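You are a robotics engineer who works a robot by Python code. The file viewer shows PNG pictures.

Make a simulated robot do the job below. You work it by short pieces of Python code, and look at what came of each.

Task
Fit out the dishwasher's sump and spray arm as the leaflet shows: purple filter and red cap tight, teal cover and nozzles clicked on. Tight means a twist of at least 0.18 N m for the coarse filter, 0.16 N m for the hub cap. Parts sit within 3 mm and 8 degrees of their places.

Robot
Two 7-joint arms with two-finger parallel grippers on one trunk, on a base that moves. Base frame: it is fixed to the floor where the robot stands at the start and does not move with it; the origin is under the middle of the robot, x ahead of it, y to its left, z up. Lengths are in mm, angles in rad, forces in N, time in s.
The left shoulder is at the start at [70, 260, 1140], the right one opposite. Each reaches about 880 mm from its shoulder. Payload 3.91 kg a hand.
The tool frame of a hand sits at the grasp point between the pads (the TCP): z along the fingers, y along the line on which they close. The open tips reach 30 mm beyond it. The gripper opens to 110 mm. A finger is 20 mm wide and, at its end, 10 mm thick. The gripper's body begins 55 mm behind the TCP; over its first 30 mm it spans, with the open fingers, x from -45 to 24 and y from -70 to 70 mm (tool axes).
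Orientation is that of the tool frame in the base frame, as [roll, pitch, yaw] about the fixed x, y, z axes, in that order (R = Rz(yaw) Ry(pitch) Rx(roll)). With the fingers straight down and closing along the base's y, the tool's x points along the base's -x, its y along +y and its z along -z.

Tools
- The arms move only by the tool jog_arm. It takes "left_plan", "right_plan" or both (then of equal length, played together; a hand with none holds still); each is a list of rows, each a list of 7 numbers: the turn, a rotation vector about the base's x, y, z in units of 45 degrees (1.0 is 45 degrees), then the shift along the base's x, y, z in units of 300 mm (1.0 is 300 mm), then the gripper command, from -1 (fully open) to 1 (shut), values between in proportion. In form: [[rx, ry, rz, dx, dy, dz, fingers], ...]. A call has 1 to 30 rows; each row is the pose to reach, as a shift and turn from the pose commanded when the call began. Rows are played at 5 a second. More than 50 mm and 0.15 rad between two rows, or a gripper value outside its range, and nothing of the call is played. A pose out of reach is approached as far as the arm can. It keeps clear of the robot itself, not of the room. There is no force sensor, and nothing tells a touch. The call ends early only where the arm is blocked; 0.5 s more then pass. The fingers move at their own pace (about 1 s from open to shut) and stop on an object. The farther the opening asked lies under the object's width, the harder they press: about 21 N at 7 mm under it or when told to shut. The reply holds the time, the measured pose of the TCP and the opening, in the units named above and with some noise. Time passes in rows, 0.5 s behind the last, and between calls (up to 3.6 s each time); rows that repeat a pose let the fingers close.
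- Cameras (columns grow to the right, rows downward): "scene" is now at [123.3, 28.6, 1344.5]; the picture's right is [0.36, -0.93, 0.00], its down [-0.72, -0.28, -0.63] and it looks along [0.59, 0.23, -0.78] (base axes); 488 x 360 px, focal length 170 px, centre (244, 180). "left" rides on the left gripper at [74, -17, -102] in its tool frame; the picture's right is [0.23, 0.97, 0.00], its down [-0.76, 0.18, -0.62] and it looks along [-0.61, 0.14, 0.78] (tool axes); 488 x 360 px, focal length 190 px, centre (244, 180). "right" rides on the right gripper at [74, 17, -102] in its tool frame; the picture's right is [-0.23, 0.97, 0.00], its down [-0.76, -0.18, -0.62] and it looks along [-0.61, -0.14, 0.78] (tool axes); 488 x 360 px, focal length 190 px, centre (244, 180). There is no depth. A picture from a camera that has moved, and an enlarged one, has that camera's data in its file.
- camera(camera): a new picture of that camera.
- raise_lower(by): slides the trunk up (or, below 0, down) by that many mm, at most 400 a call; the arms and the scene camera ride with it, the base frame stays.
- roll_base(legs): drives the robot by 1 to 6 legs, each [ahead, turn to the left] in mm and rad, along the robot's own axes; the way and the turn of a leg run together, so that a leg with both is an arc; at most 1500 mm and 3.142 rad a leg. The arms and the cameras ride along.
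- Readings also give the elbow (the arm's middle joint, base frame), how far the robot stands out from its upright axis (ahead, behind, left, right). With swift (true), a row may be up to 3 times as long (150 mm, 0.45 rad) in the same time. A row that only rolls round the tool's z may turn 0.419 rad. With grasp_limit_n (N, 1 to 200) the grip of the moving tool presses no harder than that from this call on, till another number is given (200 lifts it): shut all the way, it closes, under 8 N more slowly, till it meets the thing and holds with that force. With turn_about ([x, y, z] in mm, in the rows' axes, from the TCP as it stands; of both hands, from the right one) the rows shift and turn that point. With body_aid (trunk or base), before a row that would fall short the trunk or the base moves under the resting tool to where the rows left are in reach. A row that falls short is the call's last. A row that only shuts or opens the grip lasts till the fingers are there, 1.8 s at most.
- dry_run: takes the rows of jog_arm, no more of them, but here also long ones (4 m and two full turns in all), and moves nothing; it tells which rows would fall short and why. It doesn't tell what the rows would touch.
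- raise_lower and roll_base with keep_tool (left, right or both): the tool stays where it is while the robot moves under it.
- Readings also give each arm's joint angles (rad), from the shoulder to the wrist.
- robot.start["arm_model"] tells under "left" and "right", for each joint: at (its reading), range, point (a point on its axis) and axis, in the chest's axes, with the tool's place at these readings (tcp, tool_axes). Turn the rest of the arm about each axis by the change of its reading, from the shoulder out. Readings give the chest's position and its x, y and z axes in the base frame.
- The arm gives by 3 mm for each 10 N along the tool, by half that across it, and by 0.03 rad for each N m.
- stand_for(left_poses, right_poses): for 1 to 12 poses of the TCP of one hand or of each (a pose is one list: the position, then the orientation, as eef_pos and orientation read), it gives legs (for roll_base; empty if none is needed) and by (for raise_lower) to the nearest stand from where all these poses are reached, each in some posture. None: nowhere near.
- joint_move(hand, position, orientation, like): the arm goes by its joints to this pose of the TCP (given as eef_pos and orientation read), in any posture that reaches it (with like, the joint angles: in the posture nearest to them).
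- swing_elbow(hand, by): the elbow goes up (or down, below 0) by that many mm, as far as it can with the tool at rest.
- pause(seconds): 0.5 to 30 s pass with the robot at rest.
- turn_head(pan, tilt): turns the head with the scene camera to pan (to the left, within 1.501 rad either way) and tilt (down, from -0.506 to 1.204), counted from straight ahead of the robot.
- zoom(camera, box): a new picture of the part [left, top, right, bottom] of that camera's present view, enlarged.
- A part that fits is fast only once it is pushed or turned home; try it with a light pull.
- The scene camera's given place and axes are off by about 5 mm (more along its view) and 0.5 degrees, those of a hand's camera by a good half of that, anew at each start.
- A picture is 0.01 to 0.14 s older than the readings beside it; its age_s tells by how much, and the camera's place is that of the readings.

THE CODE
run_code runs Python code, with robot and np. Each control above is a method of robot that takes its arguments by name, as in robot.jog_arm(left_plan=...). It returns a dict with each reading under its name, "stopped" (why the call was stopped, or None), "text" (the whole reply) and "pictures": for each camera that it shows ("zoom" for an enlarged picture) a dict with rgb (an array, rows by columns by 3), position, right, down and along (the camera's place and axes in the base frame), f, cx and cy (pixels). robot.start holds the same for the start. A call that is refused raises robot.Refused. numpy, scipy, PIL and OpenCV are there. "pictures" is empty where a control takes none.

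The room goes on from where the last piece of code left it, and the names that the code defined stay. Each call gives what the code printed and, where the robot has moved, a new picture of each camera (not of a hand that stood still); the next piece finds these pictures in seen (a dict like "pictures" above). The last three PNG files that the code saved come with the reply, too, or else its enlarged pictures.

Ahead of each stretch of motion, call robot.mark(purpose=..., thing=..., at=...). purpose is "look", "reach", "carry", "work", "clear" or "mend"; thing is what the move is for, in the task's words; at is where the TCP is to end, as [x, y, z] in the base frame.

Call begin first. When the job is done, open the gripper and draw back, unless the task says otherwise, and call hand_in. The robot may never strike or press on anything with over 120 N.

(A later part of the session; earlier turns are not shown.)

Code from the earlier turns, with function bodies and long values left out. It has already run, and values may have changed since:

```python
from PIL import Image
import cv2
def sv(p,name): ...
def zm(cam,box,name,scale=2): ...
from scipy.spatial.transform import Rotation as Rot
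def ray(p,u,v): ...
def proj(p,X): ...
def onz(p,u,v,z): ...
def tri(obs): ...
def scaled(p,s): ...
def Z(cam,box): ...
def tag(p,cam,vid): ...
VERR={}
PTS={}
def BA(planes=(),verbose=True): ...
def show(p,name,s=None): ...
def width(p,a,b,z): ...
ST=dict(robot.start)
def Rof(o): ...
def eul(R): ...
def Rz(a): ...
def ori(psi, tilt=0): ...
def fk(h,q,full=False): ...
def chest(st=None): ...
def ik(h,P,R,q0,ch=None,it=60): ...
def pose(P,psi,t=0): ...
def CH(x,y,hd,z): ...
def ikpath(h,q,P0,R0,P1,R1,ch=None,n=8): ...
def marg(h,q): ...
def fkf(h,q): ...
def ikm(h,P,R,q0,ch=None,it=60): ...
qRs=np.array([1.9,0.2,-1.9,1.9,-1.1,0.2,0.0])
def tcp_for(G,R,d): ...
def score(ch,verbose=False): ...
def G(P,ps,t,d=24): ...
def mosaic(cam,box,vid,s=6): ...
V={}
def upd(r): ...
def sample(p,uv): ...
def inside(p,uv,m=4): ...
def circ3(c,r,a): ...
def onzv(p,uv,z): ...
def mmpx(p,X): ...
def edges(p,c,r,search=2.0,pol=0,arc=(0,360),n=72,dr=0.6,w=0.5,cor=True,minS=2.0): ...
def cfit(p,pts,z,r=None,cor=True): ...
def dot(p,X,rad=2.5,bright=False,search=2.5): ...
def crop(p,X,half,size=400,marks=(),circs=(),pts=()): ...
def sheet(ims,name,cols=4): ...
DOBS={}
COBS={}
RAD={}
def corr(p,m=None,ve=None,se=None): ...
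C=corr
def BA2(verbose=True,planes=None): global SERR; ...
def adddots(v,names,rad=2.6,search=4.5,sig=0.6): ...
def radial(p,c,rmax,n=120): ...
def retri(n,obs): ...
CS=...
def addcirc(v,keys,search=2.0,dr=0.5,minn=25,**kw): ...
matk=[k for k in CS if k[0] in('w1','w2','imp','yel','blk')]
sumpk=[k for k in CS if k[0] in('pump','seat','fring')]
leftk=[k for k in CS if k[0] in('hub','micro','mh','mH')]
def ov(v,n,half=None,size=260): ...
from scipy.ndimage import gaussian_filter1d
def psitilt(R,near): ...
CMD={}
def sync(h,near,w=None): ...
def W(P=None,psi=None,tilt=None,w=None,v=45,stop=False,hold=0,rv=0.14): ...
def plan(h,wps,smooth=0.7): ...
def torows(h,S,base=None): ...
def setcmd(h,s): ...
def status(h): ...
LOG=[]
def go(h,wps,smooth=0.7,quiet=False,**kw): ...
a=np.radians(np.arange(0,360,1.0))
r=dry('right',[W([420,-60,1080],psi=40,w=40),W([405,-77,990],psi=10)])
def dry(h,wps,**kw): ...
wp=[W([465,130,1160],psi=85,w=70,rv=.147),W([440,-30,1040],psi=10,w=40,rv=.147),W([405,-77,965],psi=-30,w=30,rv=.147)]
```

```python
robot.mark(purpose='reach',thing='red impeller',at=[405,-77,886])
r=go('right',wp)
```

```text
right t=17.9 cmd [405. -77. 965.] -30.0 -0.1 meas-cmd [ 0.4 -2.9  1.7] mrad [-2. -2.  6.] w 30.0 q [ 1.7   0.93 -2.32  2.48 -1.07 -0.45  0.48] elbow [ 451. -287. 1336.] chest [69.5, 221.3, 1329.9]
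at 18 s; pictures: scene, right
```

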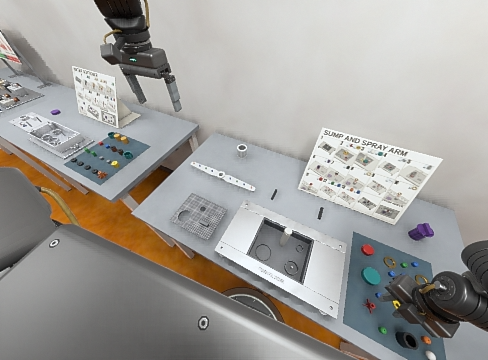

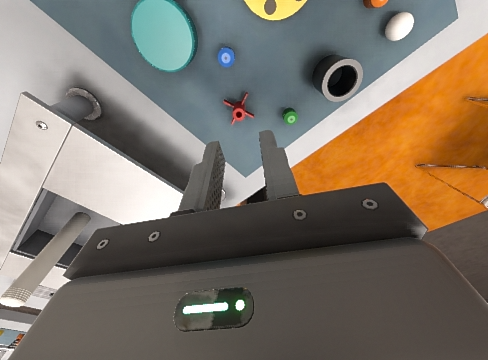

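```python
V['r2']=mosaic('right',[0,0,425,215],'r2')
Image.fromarray(V['r2']['rgb']).resize((1700,860),Image.LANCZOS).save('a.png')
p=V['r2']; R=Rof(ST['right_orientation']); print(R.T@(p['position']-ST['right_eef_pos']), R.T@np.stack([p['right'],p['down'],p['along']],1)*100)
print([ (n,proj(C(p),PTS[n])/1.5) for n in ('imp','b1','g1','blk','sNR')])
cp,cR=chest(); P,Rt,_,_=fkf('right',ST['right_joint angles']); print(cp+cR@P, ST['right_eef_pos'],ST['robot x, y, heading'])
```

```text
[  72.82   16.17 -101.12] [[-22.75 -76.   -60.89]
 [ 97.38 -17.73 -14.25]
 [  0.03 -62.54  78.04]]
[('imp', array([967.58, 468.46])), ('b1', array([917.41, 244.1 ])), ('g1', array([1176.54,  486.61])), ('blk', array([1380.07,  337.01])), ('sNR', array([850.62, 901.92]))]
[404.05 -79.06 964.34] [405.4, -79.9, 966.7] [66.5, 223.0, 0.125]
at 18 s; pictures: a.png
```

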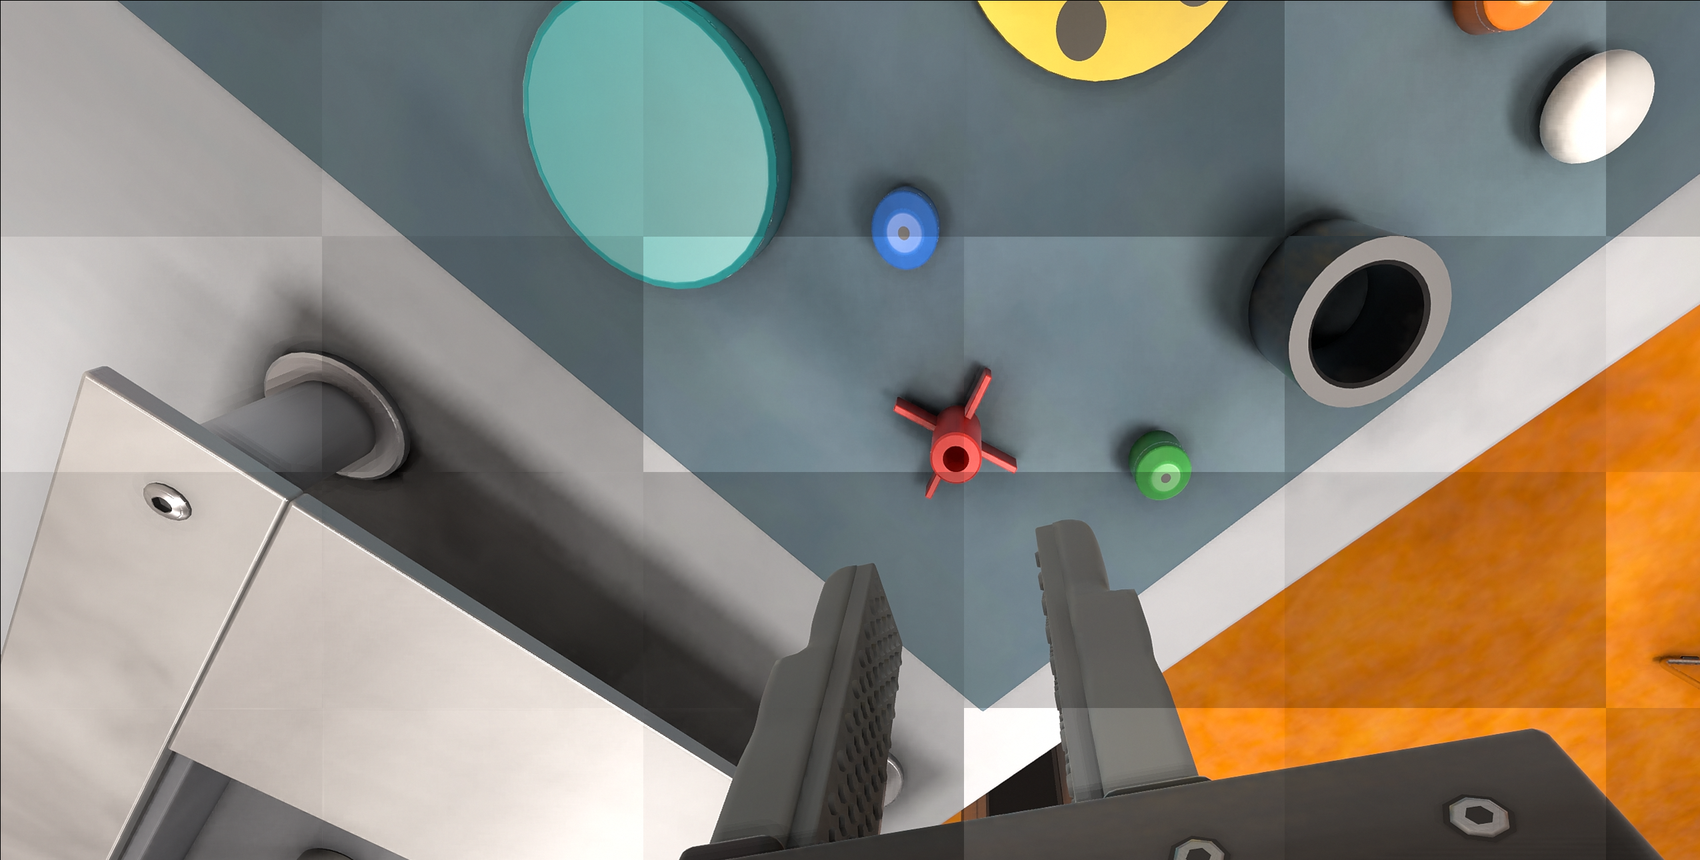

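```python
print(seen['scene']['position'],V['s1']['position'],seen['scene']['along']*1000,V['s1']['along']*1000)
p=V['r2']
for n,uv in dict(b1=(903.5,233),g1=(1165.5,478)).items(): DOBS[n]['r2']=(p,np.array(uv)*1.5+.7,1.5)
VERR['r2']=np.zeros(6)
info=BA2(verbose=False)
DOBS['b1'].pop('r2');DOBS['g1'].pop('r2')
adddots('r2',['b1','g1'],rad=2.0,search=2); adddots('r2',['y1'],rad=7,search=3,sig=1.5)
addcirc('r2',[k for k in CS if k[0] in('imp','blk')],search=2)
info=BA2(verbose=['imp','blk','b1','g1','y1','pump','pipe'])
print(VERR)
sheet([crop(V['r2'],PTS[n],14,400,marks=[PTS[n]]) for n in('b1','g1')]+[ov('r2',n,size=400) for n in('imp','blk')],'a.png',4)
```

```text
[ 189.   265.  1532.6] [ 188.8  265.7 1534.7] [ 554.8  299.2 -776.3] [ 555.1  298.4 -776.4]
scene [-0.67 -2.67  6.41 -7.85  2.03  3.42] [1.03 1.22 1.44 1.61 1.8  1.85]
right [ 1.68  1.22  1.04 -5.74  3.22  1.7 ] [0.83 1.09 1.48 1.72 1.67 1.83]
left [-0.32 -1.17 -0.4   2.78 -0.87 -3.42] [1.26 1.27 1.63 2.02 1.84 1.88]
stand0 [-0.19  0.68 -0.54]
scene [-0.84 -2.67  6.37 -7.95  2.05  3.47] [0.98 1.2  1.42 1.56 1.78 1.82]
right [ 1.79  1.21  0.96 -5.68  3.21  1.67] [0.8  1.09 1.46 1.67 1.66 1.81]
left [-0.06 -1.16 -0.3   2.78 -0.85 -3.4 ] [1.16 1.27 1.62 2.   1.83 1.87]
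stand0 [-0.26  0.57 -0.6 ]
b1 [ 452.05 -102.38  856.71] [0.59 0.63 1.69]  s0:0.1 r0:0.1 s1:0.1 r1:0.1 r2:0.0
g1 [ 360.33 -114.37  856.72] [0.63 0.66 1.69]  s0:0.1 r0:0.2 s1:0.2 r1:0.2 r2:0.1
y1 [ 451.79 -156.63  845.01] [0.74 0.81 1.78]  s0:0.1 r0:0.0 s1:0.1 r1:0.1
pipe [457.27 241.86 984.17] [0.68 0.49 1.72]  s0:0.9 r0:0.2 l0:0.2 s1:0.7
('imp', 0) [406.75 -76.19 863.83] [0.57 0.59 1.67] 3.49 s0:0.1 s1:0.1 r0:0.1 r1:0.1 r2:0.1
('imp', 1) [406.75 -76.19 863.83] [0.57 0.59 1.67] 6.46 s0:0.4 s1:0.3 r0:0.1 r1:0.1 r2:0.2
('blk', 0) [ 366.34 -170.43  873.4 ] [0.68 0.74 1.67] 12.44 s0:0.2 s1:0.2 r0:0.1 r1:0.3 r2:0.7
('blk', 1) [ 366.34 -170.43  873.4 ] [0.68 0.74 1.67] 17.98 s0:0.2 s1:0.2 r0:0.3 r1:0.2 r2:0.2
('pump', 0) [391.42 183.24 868.22] [0.57 0.43 1.71] 20.88 s0:0.1 s1:0.0 r0:0.1 r1:0.0
('pump', 1) [391.42 183.24 868.22] [0.57 0.43 1.71] 22.59 s0:0.1 s1:0.1 r0:0.0 r1:0.1
{'l0': array([ 0.13,  0.01,  0.03, -0.06,  0.47, -0.07]), 'r0': array([-0.14, -0.2 ,  0.33,  0.27, -0.63,  0.4 ]), 's0': array([-0.04, -0.05, -0.07, -0.37, -0.04, -0.09]), 'r1': array([ 0.15,  0.16, -0.24, -0.63,  0.73, -0.22]), 's1': array([0.03, 0.02, 0.09, 0.15, 0.09, 0.19]), 'l1': array([-0.13, -0.04, -0.03,  0.28, -0.54, -0.21]), 'r2': array([ 0.04,  0.07, -0.08, -0.1 ,  0.16, -0.04])}
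at 18 s; pictures: a.png
```

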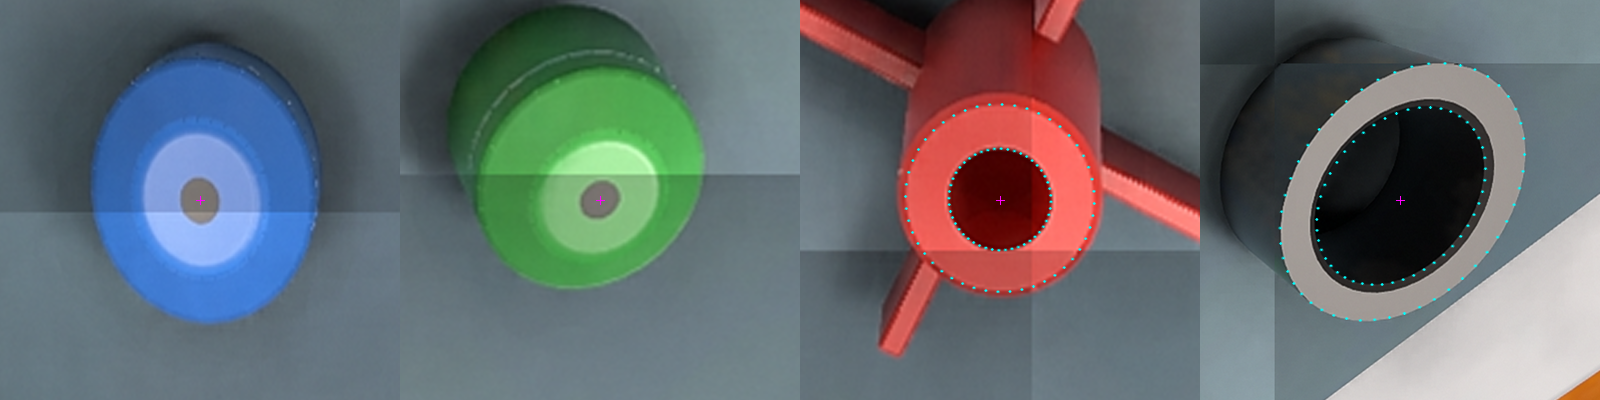

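```python
MS={'right':[],'left':[]}
def addms(h,st,p):
    R=Rof(st[h+'_orientation']); Rc=np.stack([p['right'],p['down'],p['along']],1)
    MS[h].append((R.T@(p['position']-np.array(st[h+'_eef_pos'])),R.T@Rc))
addms('right',robot.start,robot.start['pictures']['right']);addms('left',robot.start,robot.start['pictures']['left'])
addms('right',dict(right_orientation=[-3.141,0.002,-3.02],right_eef_pos=[386.3,242.5,1444.0]),V['r1']);addms('left',dict(left_orientation=[3.14,0.0,-3.018],left_eef_pos=[490.3,695.9,1315.1]),V['l1'])
addms('right',ST,V['r2'])
MIR=np.diag([1,-1,1.]);MIC=np.diag([-1,1,1.])
def nominal(h):
    ts=[t for t,_ in MS['right']]+[MIR@t for t,_ in MS['left']]; Rs=[R for _,R in MS['right']]+[MIR@R@MIC for _,R in MS['left']]
    t=np.clip(np.mean(ts,0),[73.55,16.55,-102.45],[74.45,17.45,-101.55]); R=Rot.from_matrix(np.array(Rs)).mean().as_matrix()
    return (t,R) if h=='right' else (MIR@t,MIR@R@MIC)
print([t for t,_ in MS['right']],[t for t,_ in MS['left']]); print(nominal('right')[0],nominal('right')[1]*100)
for _,R in MS['right']: print(Rot.from_matrix(R@nominal('right')[1].T).as_rotvec()*1000)
def toolpose(p):
    t,Rm=nominal(p['cam']); corr(p); R=p['_R']@Rm.T; return p['position']-R@t,R
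def toolcam(p):
    P,R=toolpose(p); q=corr(p,ve=np.zeros(6),se=np.zeros(3))
    return dict(position=R.T@(q['position']-P),right=R.T@q['right'],down=R.T@q['down'],along=R.T@q['along'],f=p['f'],cx=p['cx'],cy=p['cy'])
def crop_tool(p,X,half,size=400,marks=()):
    P,R=toolpose(p); return crop(p,P+R@np.array(X,float),half,size,marks=[P+R@np.array(m,float) for m in marks])
ims=[]
for v,w in (('r0',110.2),('r2',30)):
    for s in (-1,1): ims.append(crop_tool(V[v],[0,s*w/2,28],18,400,marks=[[10,s*w/2,30],[-10,s*w/2,30],[10,s*(w/2+10),30],[10,s*w/2,20]]))
sheet(ims,'a.png',4)
print(toolpose(V['r2'])[0])
```

```text
[array([  73.65,   17.65, -103.24]), array([  73.69,   16.02, -102.86]), array([  72.82,   16.17, -101.12])] [array([  73.28,  -17.46, -102.36]), array([  72.27,  -17.06, -100.93])]
[  73.55   16.87 -102.1 ] [[-22.66 -76.18 -60.69]
 [ 97.4  -17.76 -14.08]
 [ -0.05 -62.3   78.22]]
[-0.35  0.74 -1.79]
[0.2  3.63 0.38]
[ 1.47 -2.69  0.89]
[404.99 -78.61 965.94]
at 18 s; pictures: a.png
```

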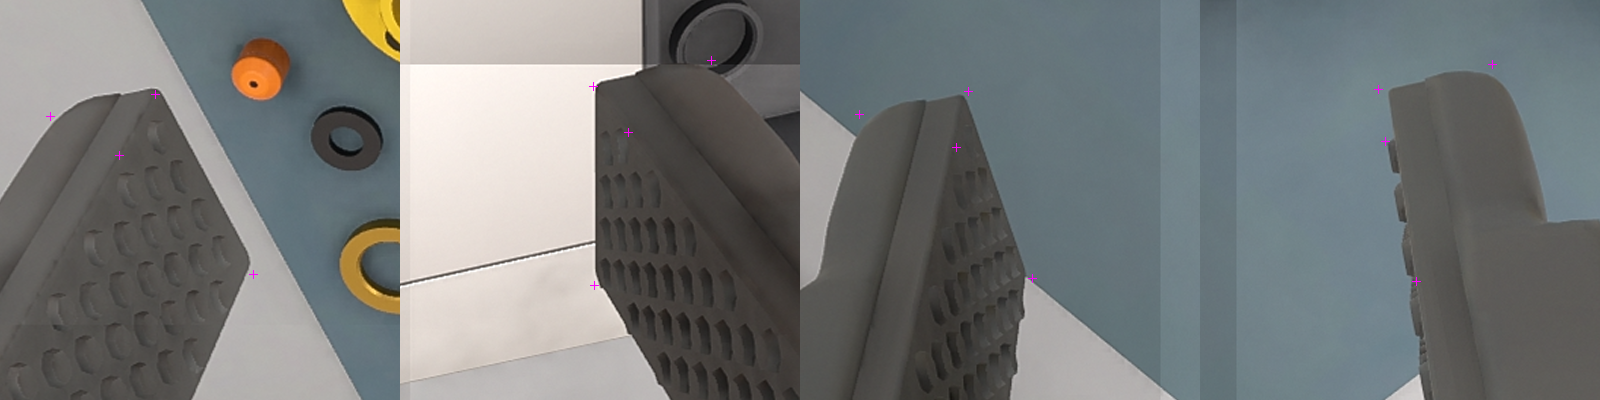

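```python
TP={}
def meas(h,r=None):
    p=(r or {}).get('pictures',{}).get(h) or robot.camera(camera=h)['pictures'][h]
    p=dict(p);p['cam']=h; addms(h,ST,p); TP[h]=toolpose(p); return TP[h]
def rebase(h,gain=1.0):
    P,R=TP[h]; c=CMD[h]; c['P']=c['P']+gain*(P-c['P']); c['R']=Rot.from_rotvec(gain*Rot.from_matrix(R@c['R'].T).as_rotvec()).as_matrix()@c['R']
def status(h,r=None):
    c=CMD[h]; P,R=meas(h,r)
    print(f"{h} t={ST['time']} cmd",c['P'],round(c['psi'],1),round(c['tilt'],1),'| cam-cmd',P-c['P'],'mrad',(Rot.from_matrix(R@c['R'].T).as_rotvec()*1000).round(0),'| eef-cmd',np.array(ST[h+'_eef_pos'])-c['P'],'w',ST[h+'_gripper_width'],'q',np.array(ST[h+'_joint angles']),'chest z',ST['chest position'][2])
print(toolpose(V['r1'])[0],toolpose(V['r0'])[0])
TP['right']=toolpose(V['r2']); rebase('right')
I0=PTS['imp'].copy()
r=go('right',[W([I0[0],I0[1],910],tilt=0,w=26,v=30),W([I0[0],I0[1],I0[2]-9.5+30],w=24,v=14,stop=True),W(w=0)])
V['r3']=mosaic('right',[150,60,340,200],'r3');Image.fromarray(V['r3']['rgb']).save('a.png')
```

```text
[ 385.9   241.55 1444.49] [ 316.06  -18.65 1255.38]
right t=20.1 cmd [406.75 -76.19 884.33] -30.0 0.0 | cam-cmd [ 0.58  1.11 -1.83] mrad [ 0.  1. -2.] | eef-cmd [ 1.55  0.49 -1.83] w 12.6 q [ 1.33  0.94 -2.14  2.26 -1.02 -0.57  0.27] chest z 1329.8
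at 20 s; pictures: scene, right, a.png
```

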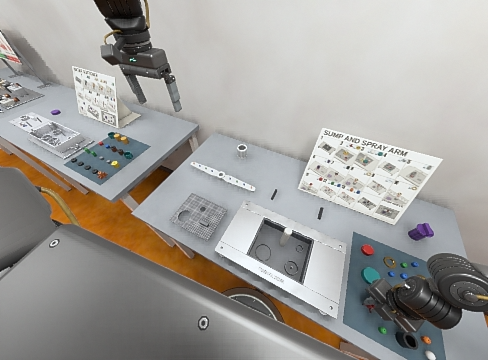

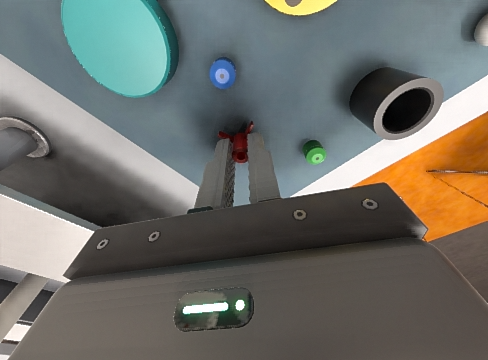

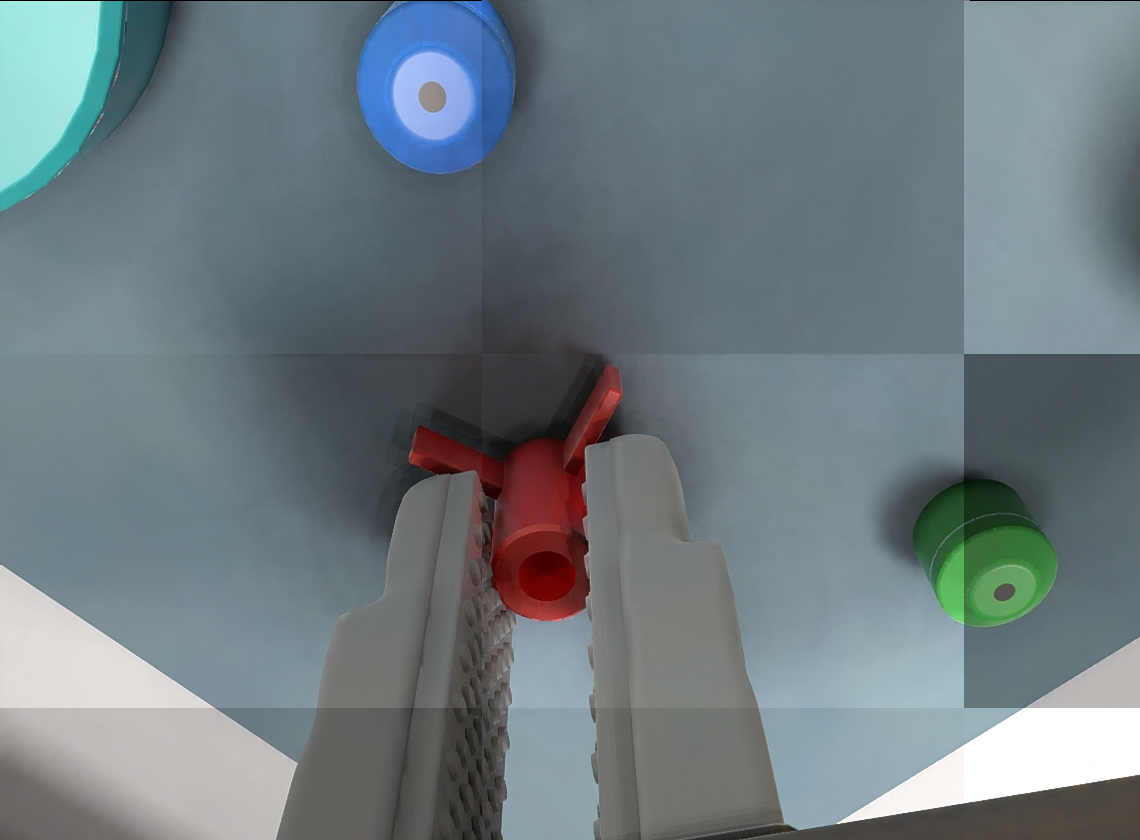

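```python
p=V['r3']
for n in ('b1','g1'):
    uv=dot(p,PTS[n],rad=2.0,search=3); print(n,uv,proj(C(p),PTS[n]), onz(C(p),*uv,PTS[n][2])-PTS[n])
adddots('r3',['b1','g1'],rad=2.0,search=3)
info=BA2(verbose=['b1','g1']); print({k:v for k,v in VERR.items() if k[0]=='r'})
for i in range(3):
    q=robot.camera(camera='right')['pictures']['right']; print(q['position'],q['age_s'])
print(p['position'],[ (t) for t,_ in MS['right']])
def inhand(p,c_tool,r,pol=0,search=2,fixr=False,**kw):
    P,R=toolpose(p); q=corr(p,ve=np.zeros(6)); c=P+R@np.array(c_tool,float)
    pts=edges(p,c,r,search=search,pol=pol,**kw); x,e,n=cfit(p,pts,c[2],r if fixr else None)
    return R.T@(np.r_[x[:2],c[2]]-P),round(x[2],2),round(e,2),n
P,R=toolpose(p); print(P)
print(inhand(p,[0,0,P[2]-PTS['imp'][2]],3.5,pol=-1))
```

```text
b1 [432.53  97.13] [435.68  91.94] [-0.1   0.57  0.  ]
g1 [1004.69  592.31] [1007.65  590.59] [0.03 0.42 0.  ]
scene [-1.05 -2.65  6.28 -7.86  2.13  3.39] [0.92 1.2  1.41 1.54 1.77 1.82]
right [ 1.93  1.07  0.77 -5.99  3.12  1.68] [0.74 1.07 1.44 1.62 1.65 1.79]
left [ 0.12 -1.17 -0.35  2.67 -0.85 -3.42] [1.11 1.27 1.61 1.99 1.83 1.87]
stand0 [-0.24  0.51 -0.57]
b1 [ 452.03 -102.28  856.74] [0.58 0.59 1.64]  s0:0.0 r0:0.2 s1:0.1 r1:0.0 r2:0.3 r3:0.2
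g1 [ 360.31 -114.33  856.71] [0.61 0.63 1.64]  s0:0.1 r0:0.3 s1:0.2 r1:0.1 r2:0.2 r3:0.2
{'r0': array([-0.14, -0.2 ,  0.34,  0.33, -0.6 ,  0.38]), 'r1': array([ 0.16,  0.16, -0.24, -0.57,  0.8 , -0.29]), 'r2': array([-0.08,  0.18,  0.05, -0.33,  0.09, -0.37]), 'r3': array([ 0.13, -0.11, -0.14,  0.08, -0.04,  0.42])}
[ 462.6 -126.6  984.5] 0.055
[ 462.6 -126.6  984.5] 0.055
[ 462.6 -126.6  984.5] 0.055
[ 462.6 -126.6  984.5] [array([  73.65,   17.65, -103.24]), array([  73.69,   16.02, -102.86]), array([  72.82,   16.17, -101.12]), array([  72.52,   16.92, -101.97])]
[407.33 -75.08 882.49]
(array([-0.41,  0.12, 18.65]), np.float64(3.57), 0.02, 72)
at 20 s; pictures: none, as the robot has not moved
```

```python
rebase('right',0.6)
Pp=PTS['pump'].copy()
def at(target_xy_top,c_tool,psi,tilt=0): return np.array(target_xy_top,float)-ori(psi,tilt)@np.array(c_tool,float)
IH=np.array([-0.41,0.12,18.65])
hov=at([Pp[0],Pp[1],921],IH,-49)
wp=[W([407,-75,950],v=30),W([410,-20,990],psi=-34),W([395,150,990],psi=-49),W([hov[0],hov[1],975],v=30),W(hov,v=20)]
if dry('right',wp):
    robot.mark(purpose='carry',thing='red impeller',at=[391,183,899])
    r=go('right',wp)
    V['r4']=mosaic('right',[60,0,400,200],'r4');Image.fromarray(V['r4']['rgb']).resize((1700,1000),Image.LANCZOS).save('a.png')
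```

```text
13 rows: every row is in reach
right t=23.5 cmd [391.75 183.12 939.65] -49.0 0.0 | cam-cmd [-2.32 -1.31 -0.53] mrad [-3. -1. -5.] | eef-cmd [-1.55 -1.72 -0.45] w 12.6 q [ 1.62 -0.04 -2.24  2.22 -0.98 -0.34  1.55] chest z 1333.5
at 24 s; pictures: scene, right, a.png
```

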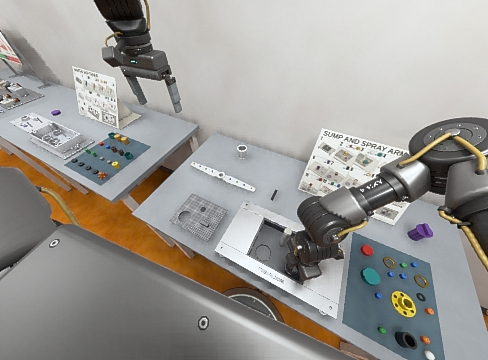

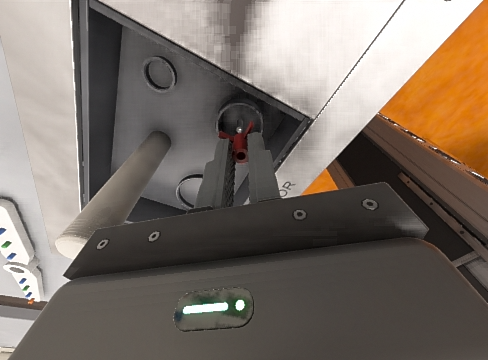

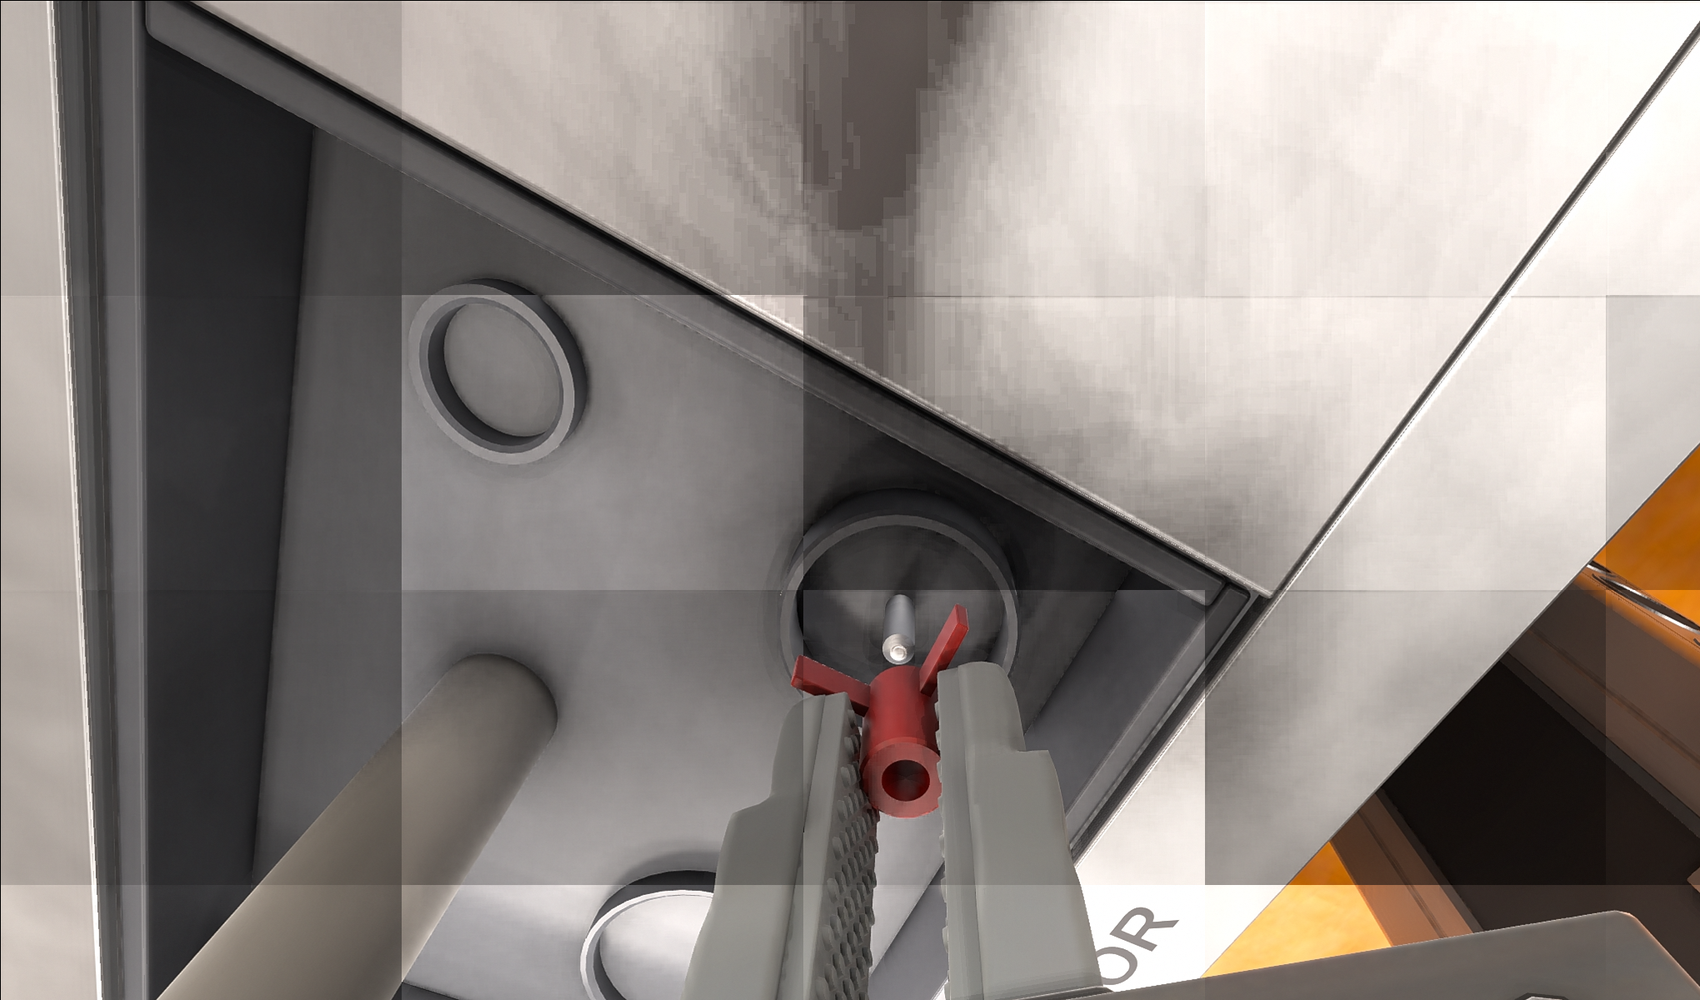

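```python
p=V['r4']
addcirc('r4',[('seat',0),('seat',1)],search=1.5)
addcirc('r4',[('pump',0),('pump',1)],search=1.5,arc=(-49-100,-49+100),n=60,minn=15)
info=BA2(verbose=['pump','seat','fring','pipe']); print(VERR['r4'])
Pp=PTS['pump'].copy()
for z in (871,872,873,874,875): print(z,onz(C(p),898*1.2,651*1.2,z))
print('pin in s0/s1',tri([(C(V['s0']),837.5,855.5),(C(V['s1']),733,869),(C(p),898*1.2,651*1.2)]))
P,R=toolpose(p)
print(inhand(p,[0,0,18.65],3.5,pol=-1))
ims=[crop(p,Pp,30,530,marks=[Pp,[Pp[0],Pp[1],874],[Pp[0],Pp[1],855]],circs=[(Pp,RAD['pump',0]),(Pp,RAD['pump',1]),([Pp[0],Pp[1],855],RAD['pump',1])]),
     crop(p,PTS['seat'],24,530,circs=[(PTS['seat'],RAD['seat',0]),(PTS['seat'],RAD['seat',1]),([*PTS['seat'][:2],855],RAD['seat',1])]),
     crop(p,[*PTS['pipe'][:2],860],24,530,circs=[([*PTS['pipe'][:2],855],11)])]
sheet(ims,'a.png',3)
```

```text
scene [-0.65 -2.52  5.99 -8.32  0.8   2.32] [0.75 1.18 1.36 1.43 1.43 1.57]
right [ 1.58  1.24  0.72 -5.27  4.2   0.39] [0.56 1.05 1.39 1.52 1.34 1.43]
left [ 0.25 -1.67 -0.92  3.44  0.22 -4.32] [0.99 1.21 1.51 1.9  1.64 1.71]
stand0 [ 0.04  0.43 -0.38]
pipe [456.74 242.04 984.31] [0.57 0.45 1.68]  s0:0.9 r0:0.2 l0:0.2 s1:0.7
('pump', 0) [390.97 183.31 868.39] [0.46 0.39 1.61] 20.87 s0:0.1 s1:0.0 r0:0.1 r1:0.1 r4:0.1
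('pump', 1) [390.97 183.31 868.39] [0.46 0.39 1.61] 22.6 s0:0.1 s1:0.1 r0:0.0 r1:0.1 r4:0.1
('seat', 0) [470.94 176.84 862.29] [0.47 0.38 1.66] 11.62 s0:1.0 s1:0.3 r0:0.3 r1:0.0 r4:0.1
('seat', 1) [470.94 176.84 862.29] [0.47 0.38 1.66] 13.45 s0:0.1 s1:0.1 r0:0.1 r1:0.1 r4:0.1
('fring', 0) [392.9  293.24 861.84] [0.54 0.42 1.69] 27.33 s0:0.4 s1:0.2 r0:0.4
('fring', 1) [392.9  293.24 861.84] [0.54 0.42 1.69] 30.45 s0:0.2 s1:0.1 r0:0.4 r1:0.1
[-0.26  0.03 -0.06  0.   -0.37 -0.17]
871 [390.38 184.86 871.  ]
872 [390.57 184.45 872.  ]
873 [390.75 184.05 873.  ]
874 [390.94 183.65 874.  ]
875 [391.13 183.24 875.  ]
pin in s0/s1 (array([391.19, 183.35, 874.64]), array([0.2, 0.3, 0.1]))
(array([-0.63, -0.52, 18.65]), np.float64(3.58), 0.02, 72)
at 24 s; pictures: a.png
```

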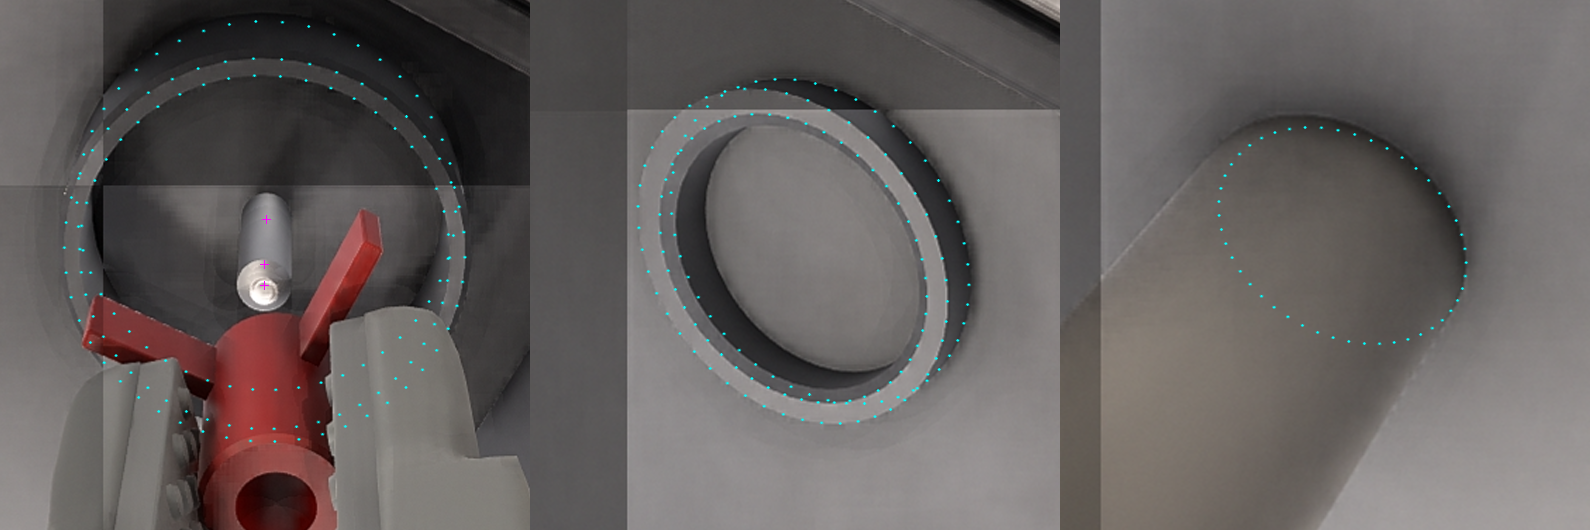

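```python
def held(p,c_tool,r,pol=0,search=2,fixr=False,**kw):
    """held part's circle, in tool axes, with this view's error taken out so that it compares with PTS"""
    P,R=toolpose(p); c=P+R@np.array(c_tool,float)
    pts=edges(p,c,r,search=search,pol=pol,**kw); x,e,n=cfit(p,pts,c[2],r if fixr else None)
    ih=R.T@(np.r_[x[:2],c[2]]-P); print('held',ih,'r',round(x[2],2),'err',round(e,2),n,'world',np.r_[x[:2],c[2]]); return ih
IH=held(V['r4'],[0,0,18.65],3.5,pol=-1)
rebase('right')
r=go('right',[W(at([Pp[0],Pp[1],902],IH,-49),v=8)])
```

```text
held [-0.63 -0.52 18.65] r 3.58 err 0.02 72 world [389.44 182.56 920.47]
right t=24.8 cmd [390.99 182.49 920.65] -49.0 0.0 | cam-cmd [1.49 0.06 0.11] mrad [-2. -3.  3.] | eef-cmd [2.11 0.11 0.35] w 12.6 q [ 1.57 -0.03 -2.24  2.17 -0.99 -0.36  1.5 ] chest z 1333.2
at 25 s; pictures: scene, right
```

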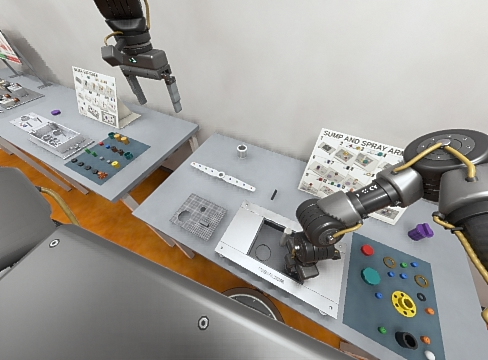

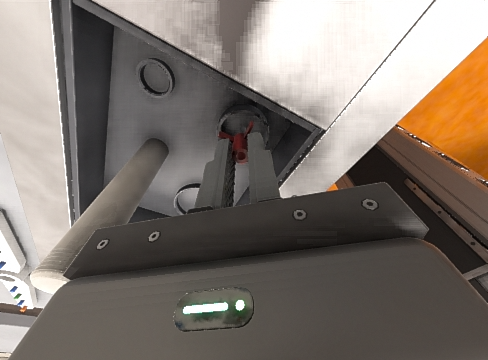

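```python
V['r5']=mosaic('right',[130,50,290,170],'r5');p=V['r5']
pts=edges(p,PTS['seat'],RAD['seat',1],pol=1);print('seat',cfit(p,pts,PTS['seat'][2]),PTS['seat'])
pts=edges(p,Pp,RAD['pump',0],pol=-1,arc=(-49-90,-49+90));print('pump',cfit(p,pts,Pp[2],RAD['pump',0]),Pp)
held(p,[0,0,18.65],3.5,pol=-1)
Image.fromarray(p['rgb']).save('a.png')
print(ST['chest position'],ST['chest axes'],seen['scene']['position'],seen['right']['position'],p['position'])
```

```text
seat (array([471.01, 176.24,  13.44]), 0.01626442286181984, 69) [470.94 176.84 862.29]
pump (array([391.11, 182.69,  20.87]), 0.03789572135205077, 49) [390.97 183.31 868.39]
held [-0.65 -0.14 18.65] r 3.6 err 0.02 72 world [392.21 183.1  902.11]
[70.6, 220.8, 1333.2] [[0.9923, 0.124, -0.0003], [-0.124, 0.9923, 0.0], [0.0003, 0.0, 1.0]] [ 189.3  265.  1535.2] [ 427.8  116.2 1023. ] [ 427.8  116.2 1023. ]
at 25 s; pictures: a.png
```

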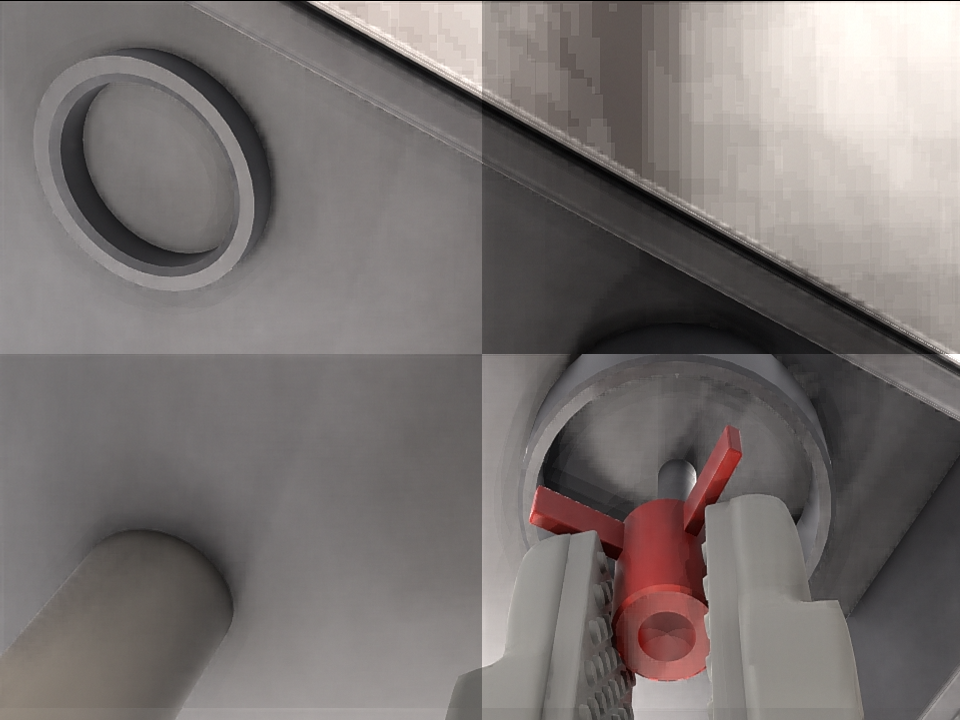

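```python
c=CMD['right']['P'].copy()
r=go('right',[W(c+[-0.9,-0.35,-3],v=3),W(c+[-0.9,-0.35,-22],v=5)])
V['r6']=mosaic('right',[200,95,281,180],'r6');p=V['r6']
held(p,[0,0,18.65],3.5,pol=-1)
Image.fromarray(p['rgb']).resize((972,1020),Image.LANCZOS).save('a.png')
```

```text
right t=26.7 cmd [390.09 182.14 898.65] -49.0 0.0 | cam-cmd [0.99 1.33 0.55] mrad [-5. -1.  4.] | eef-cmd [2.11 1.36 0.95] w 12.6 q [ 1.48  0.   -2.21  2.11 -1.04 -0.39  1.44] chest z 1332.7
held [-0.6  -0.02 18.65] r 3.56 err 0.04 70 world [390.73 183.86 880.55]
at 27 s; pictures: scene, right, a.png
```

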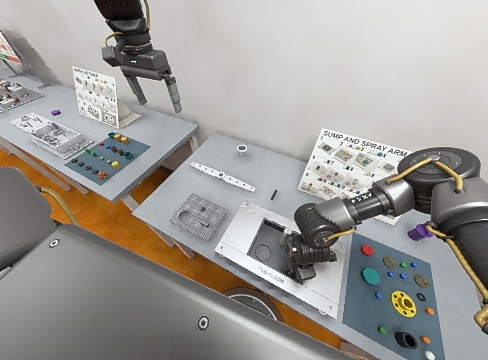

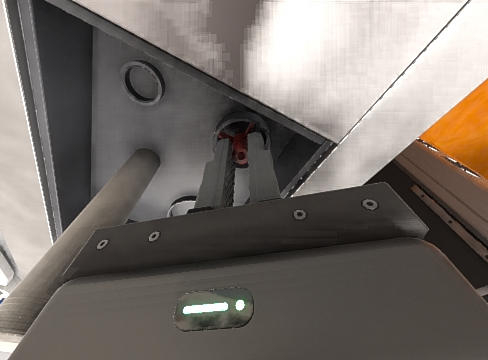

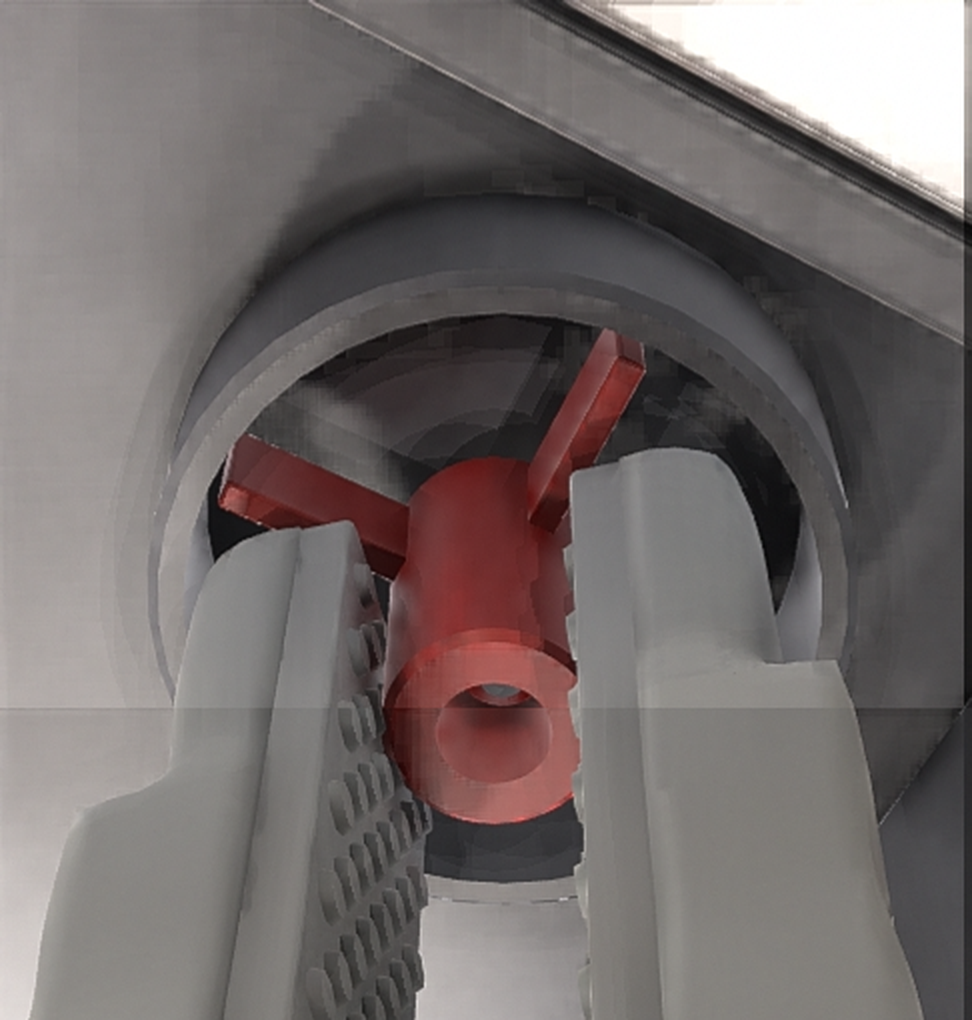

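```python
Y=PTS['yel'];Pi=PTS['pipe'];print(Y,Pi,[np.degrees(np.arctan2(*(PTS[n]-Y)[[1,0]])) for n in('y0','y1','y2')],PTS['y0'])
for ps in (-90,-60,-30,0,20,40,60,80,100):
    o=[]
    for Gp in ([Y[0],Y[1],859],[Y[0],Y[1],1030],[Pi[0],Pi[1],1030],[Pi[0],Pi[1],873]):
        q,e,el=ikm('right',tcp_for(Gp,ori(ps,35),22),ori(ps,35),qRs); m=marg('right',q); o.append((round(m.min(),2),int(m.argmin()+1),round(e)))
    print(ps,[tuple(float(x) for x in a) for a in o])
p=tag(robot.zoom(camera='scene',box=[335,140,365,162])['pictures']['zoom'],'scene','x')
im=V['s1']['rgb'][130:215,1020:1150]; im2=V['s0']['rgb'][110:240,1110:1240]
Image.fromarray(np.hstack([cv2.resize(im,(1040,680),interpolation=cv2.INTER_CUBIC),cv2.resize(im2,(680,680),interpolation=cv2.INTER_CUBIC)])).save('a.png')
```

```text
[ 467.44 -176.4   863.8 ] [456.74 242.04 984.31] [np.float64(67.40921135806411), np.float64(127.78565566628419), np.float64(-172.20069190680542)] [ 477.18 -152.99  845.16]
-90 [(0.1, 5.0, 0.0), (0.04, 3.0, 0.0), (-0.09, 2.0, 0.0), (-0.13, 2.0, 0.0)]
-60 [(0.03, 5.0, 0.0), (-0.09, 4.0, 0.0), (-0.12, 2.0, 0.0), (-0.14, 2.0, 0.0)]
-30 [(0.29, 4.0, 0.0), (-0.43, 3.0, 0.0), (-0.11, 2.0, 0.0), (-0.12, 2.0, 0.0)]
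0 [(0.33, 4.0, 0.0), (-0.09, 4.0, 0.0), (-0.08, 2.0, 0.0), (-0.05, 2.0, 0.0)]
20 [(0.4, 4.0, 0.0), (0.03, 4.0, 0.0), (-0.0, 2.0, 0.0), (0.08, 5.0, 0.0)]
40 [(0.51, 4.0, 0.0), (0.16, 4.0, 0.0), (0.05, 4.0, 0.0), (0.41, 4.0, 0.0)]
60 [(0.63, 4.0, 0.0), (0.31, 4.0, 0.0), (0.08, 4.0, 0.0), (0.41, 4.0, 0.0)]
80 [(0.43, 7.0, 0.0), (0.45, 4.0, 0.0), (0.17, 4.0, 0.0), (0.48, 4.0, 0.0)]
100 [(0.16, 7.0, 0.0), (0.25, 7.0, 0.0), (0.29, 4.0, 0.0), (0.6, 4.0, 0.0)]
at 27 s; pictures: a.png
```

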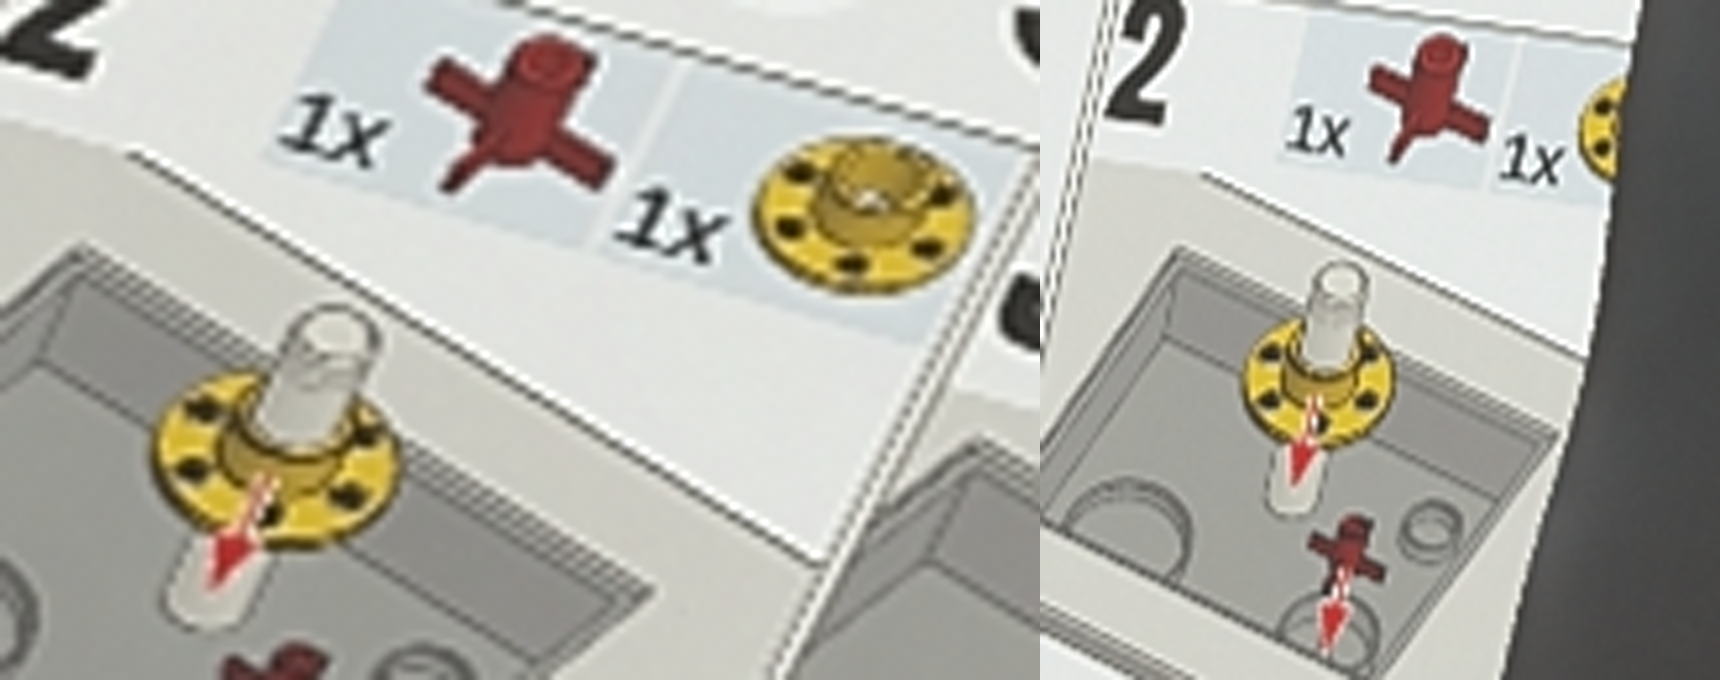

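```python
c=CMD['right']['P'].copy()
GY=np.array([0,0,22.])
hov=at([Y[0],Y[1],859+45],GY,57,35)
wp1=[W(c+[0,0,-1.3],v=3,stop=True),W(w=19)]
r=go('right',wp1,quiet=True)
wp=[W(c+[0,0,20],v=20),W(c+[0,0,85],v=35,w=24),W([440,40,1010],psi=0,tilt=12,w=45),W([hov[0],hov[1]+30,975],psi=50,tilt=32,w=54),W(hov,psi=57,tilt=35,v=25,hold=1)]
if dry('right',wp):
    robot.mark(purpose='reach',thing='yellow diverter',at=[float(x) for x in hov-[0,0,45]])
    r=go('right',wp)
    V['r7']=mosaic('right',[60,0,440,200],'r7');Image.fromarray(V['r7']['rgb']).resize((1520,800),Image.LANCZOS).save('a.png')
    zm('scene',[270,245,315,285],'b.png')
```

```text
22 rows: right hand would fall short: row 10, 11, 12, 13, 14, 15, 16, 17, 18, 19, 20, 21 (row 10: joint 3, 4 at its end (1 is at the shoulder); short by 12.0 mm and 0.07 rad; another posture of the arm reaches the last pose; with body_aid the robot looks for a place from which the rows are in reach)
at 27 s; pictures: scene, right
```

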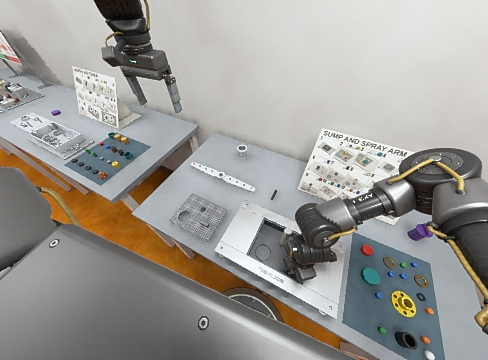

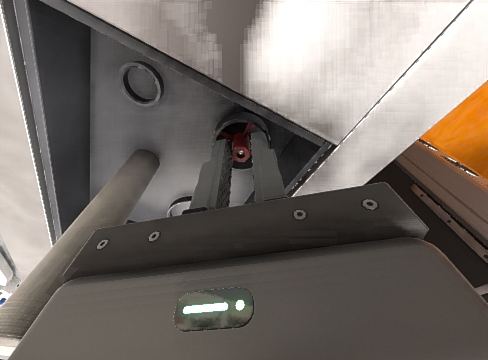

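```python
wp=[W(c+[0,0,20],v=20),W(c+[0,0,75],v=35,w=24),W([490,60,985],psi=-5,tilt=5,w=45),W([hov[0]+35,hov[1]+40,965],psi=45,tilt=28,w=54),W(hov,psi=57,tilt=35,v=25,hold=1)]
if dry('right',wp):
    robot.mark(purpose='reach',thing='yellow diverter',at=[float(x) for x in hov-[0,0,45]])
    r=go('right',wp)
    V['r7']=mosaic('right',[60,0,440,200],'r7');Image.fromarray(V['r7']['rgb']).resize((1520,800),Image.LANCZOS).save('a.png')
    zm('scene',[270,245,315,285],'b.png')
```

```text
21 rows: every row is in reach
right t=31.8 cmd [ 460.57 -186.98  922.02] 57.0 35.0 | cam-cmd [ 1.55 -0.76  1.82] mrad [-3. -3.  1.] | eef-cmd [ 0.33 -1.02  2.88] w 54.1 q [ 1.31  1.58 -2.15  2.01 -0.28  0.03 -2.22] chest z 1332.3
at 32 s; pictures: scene, right, a.png, b.png
```

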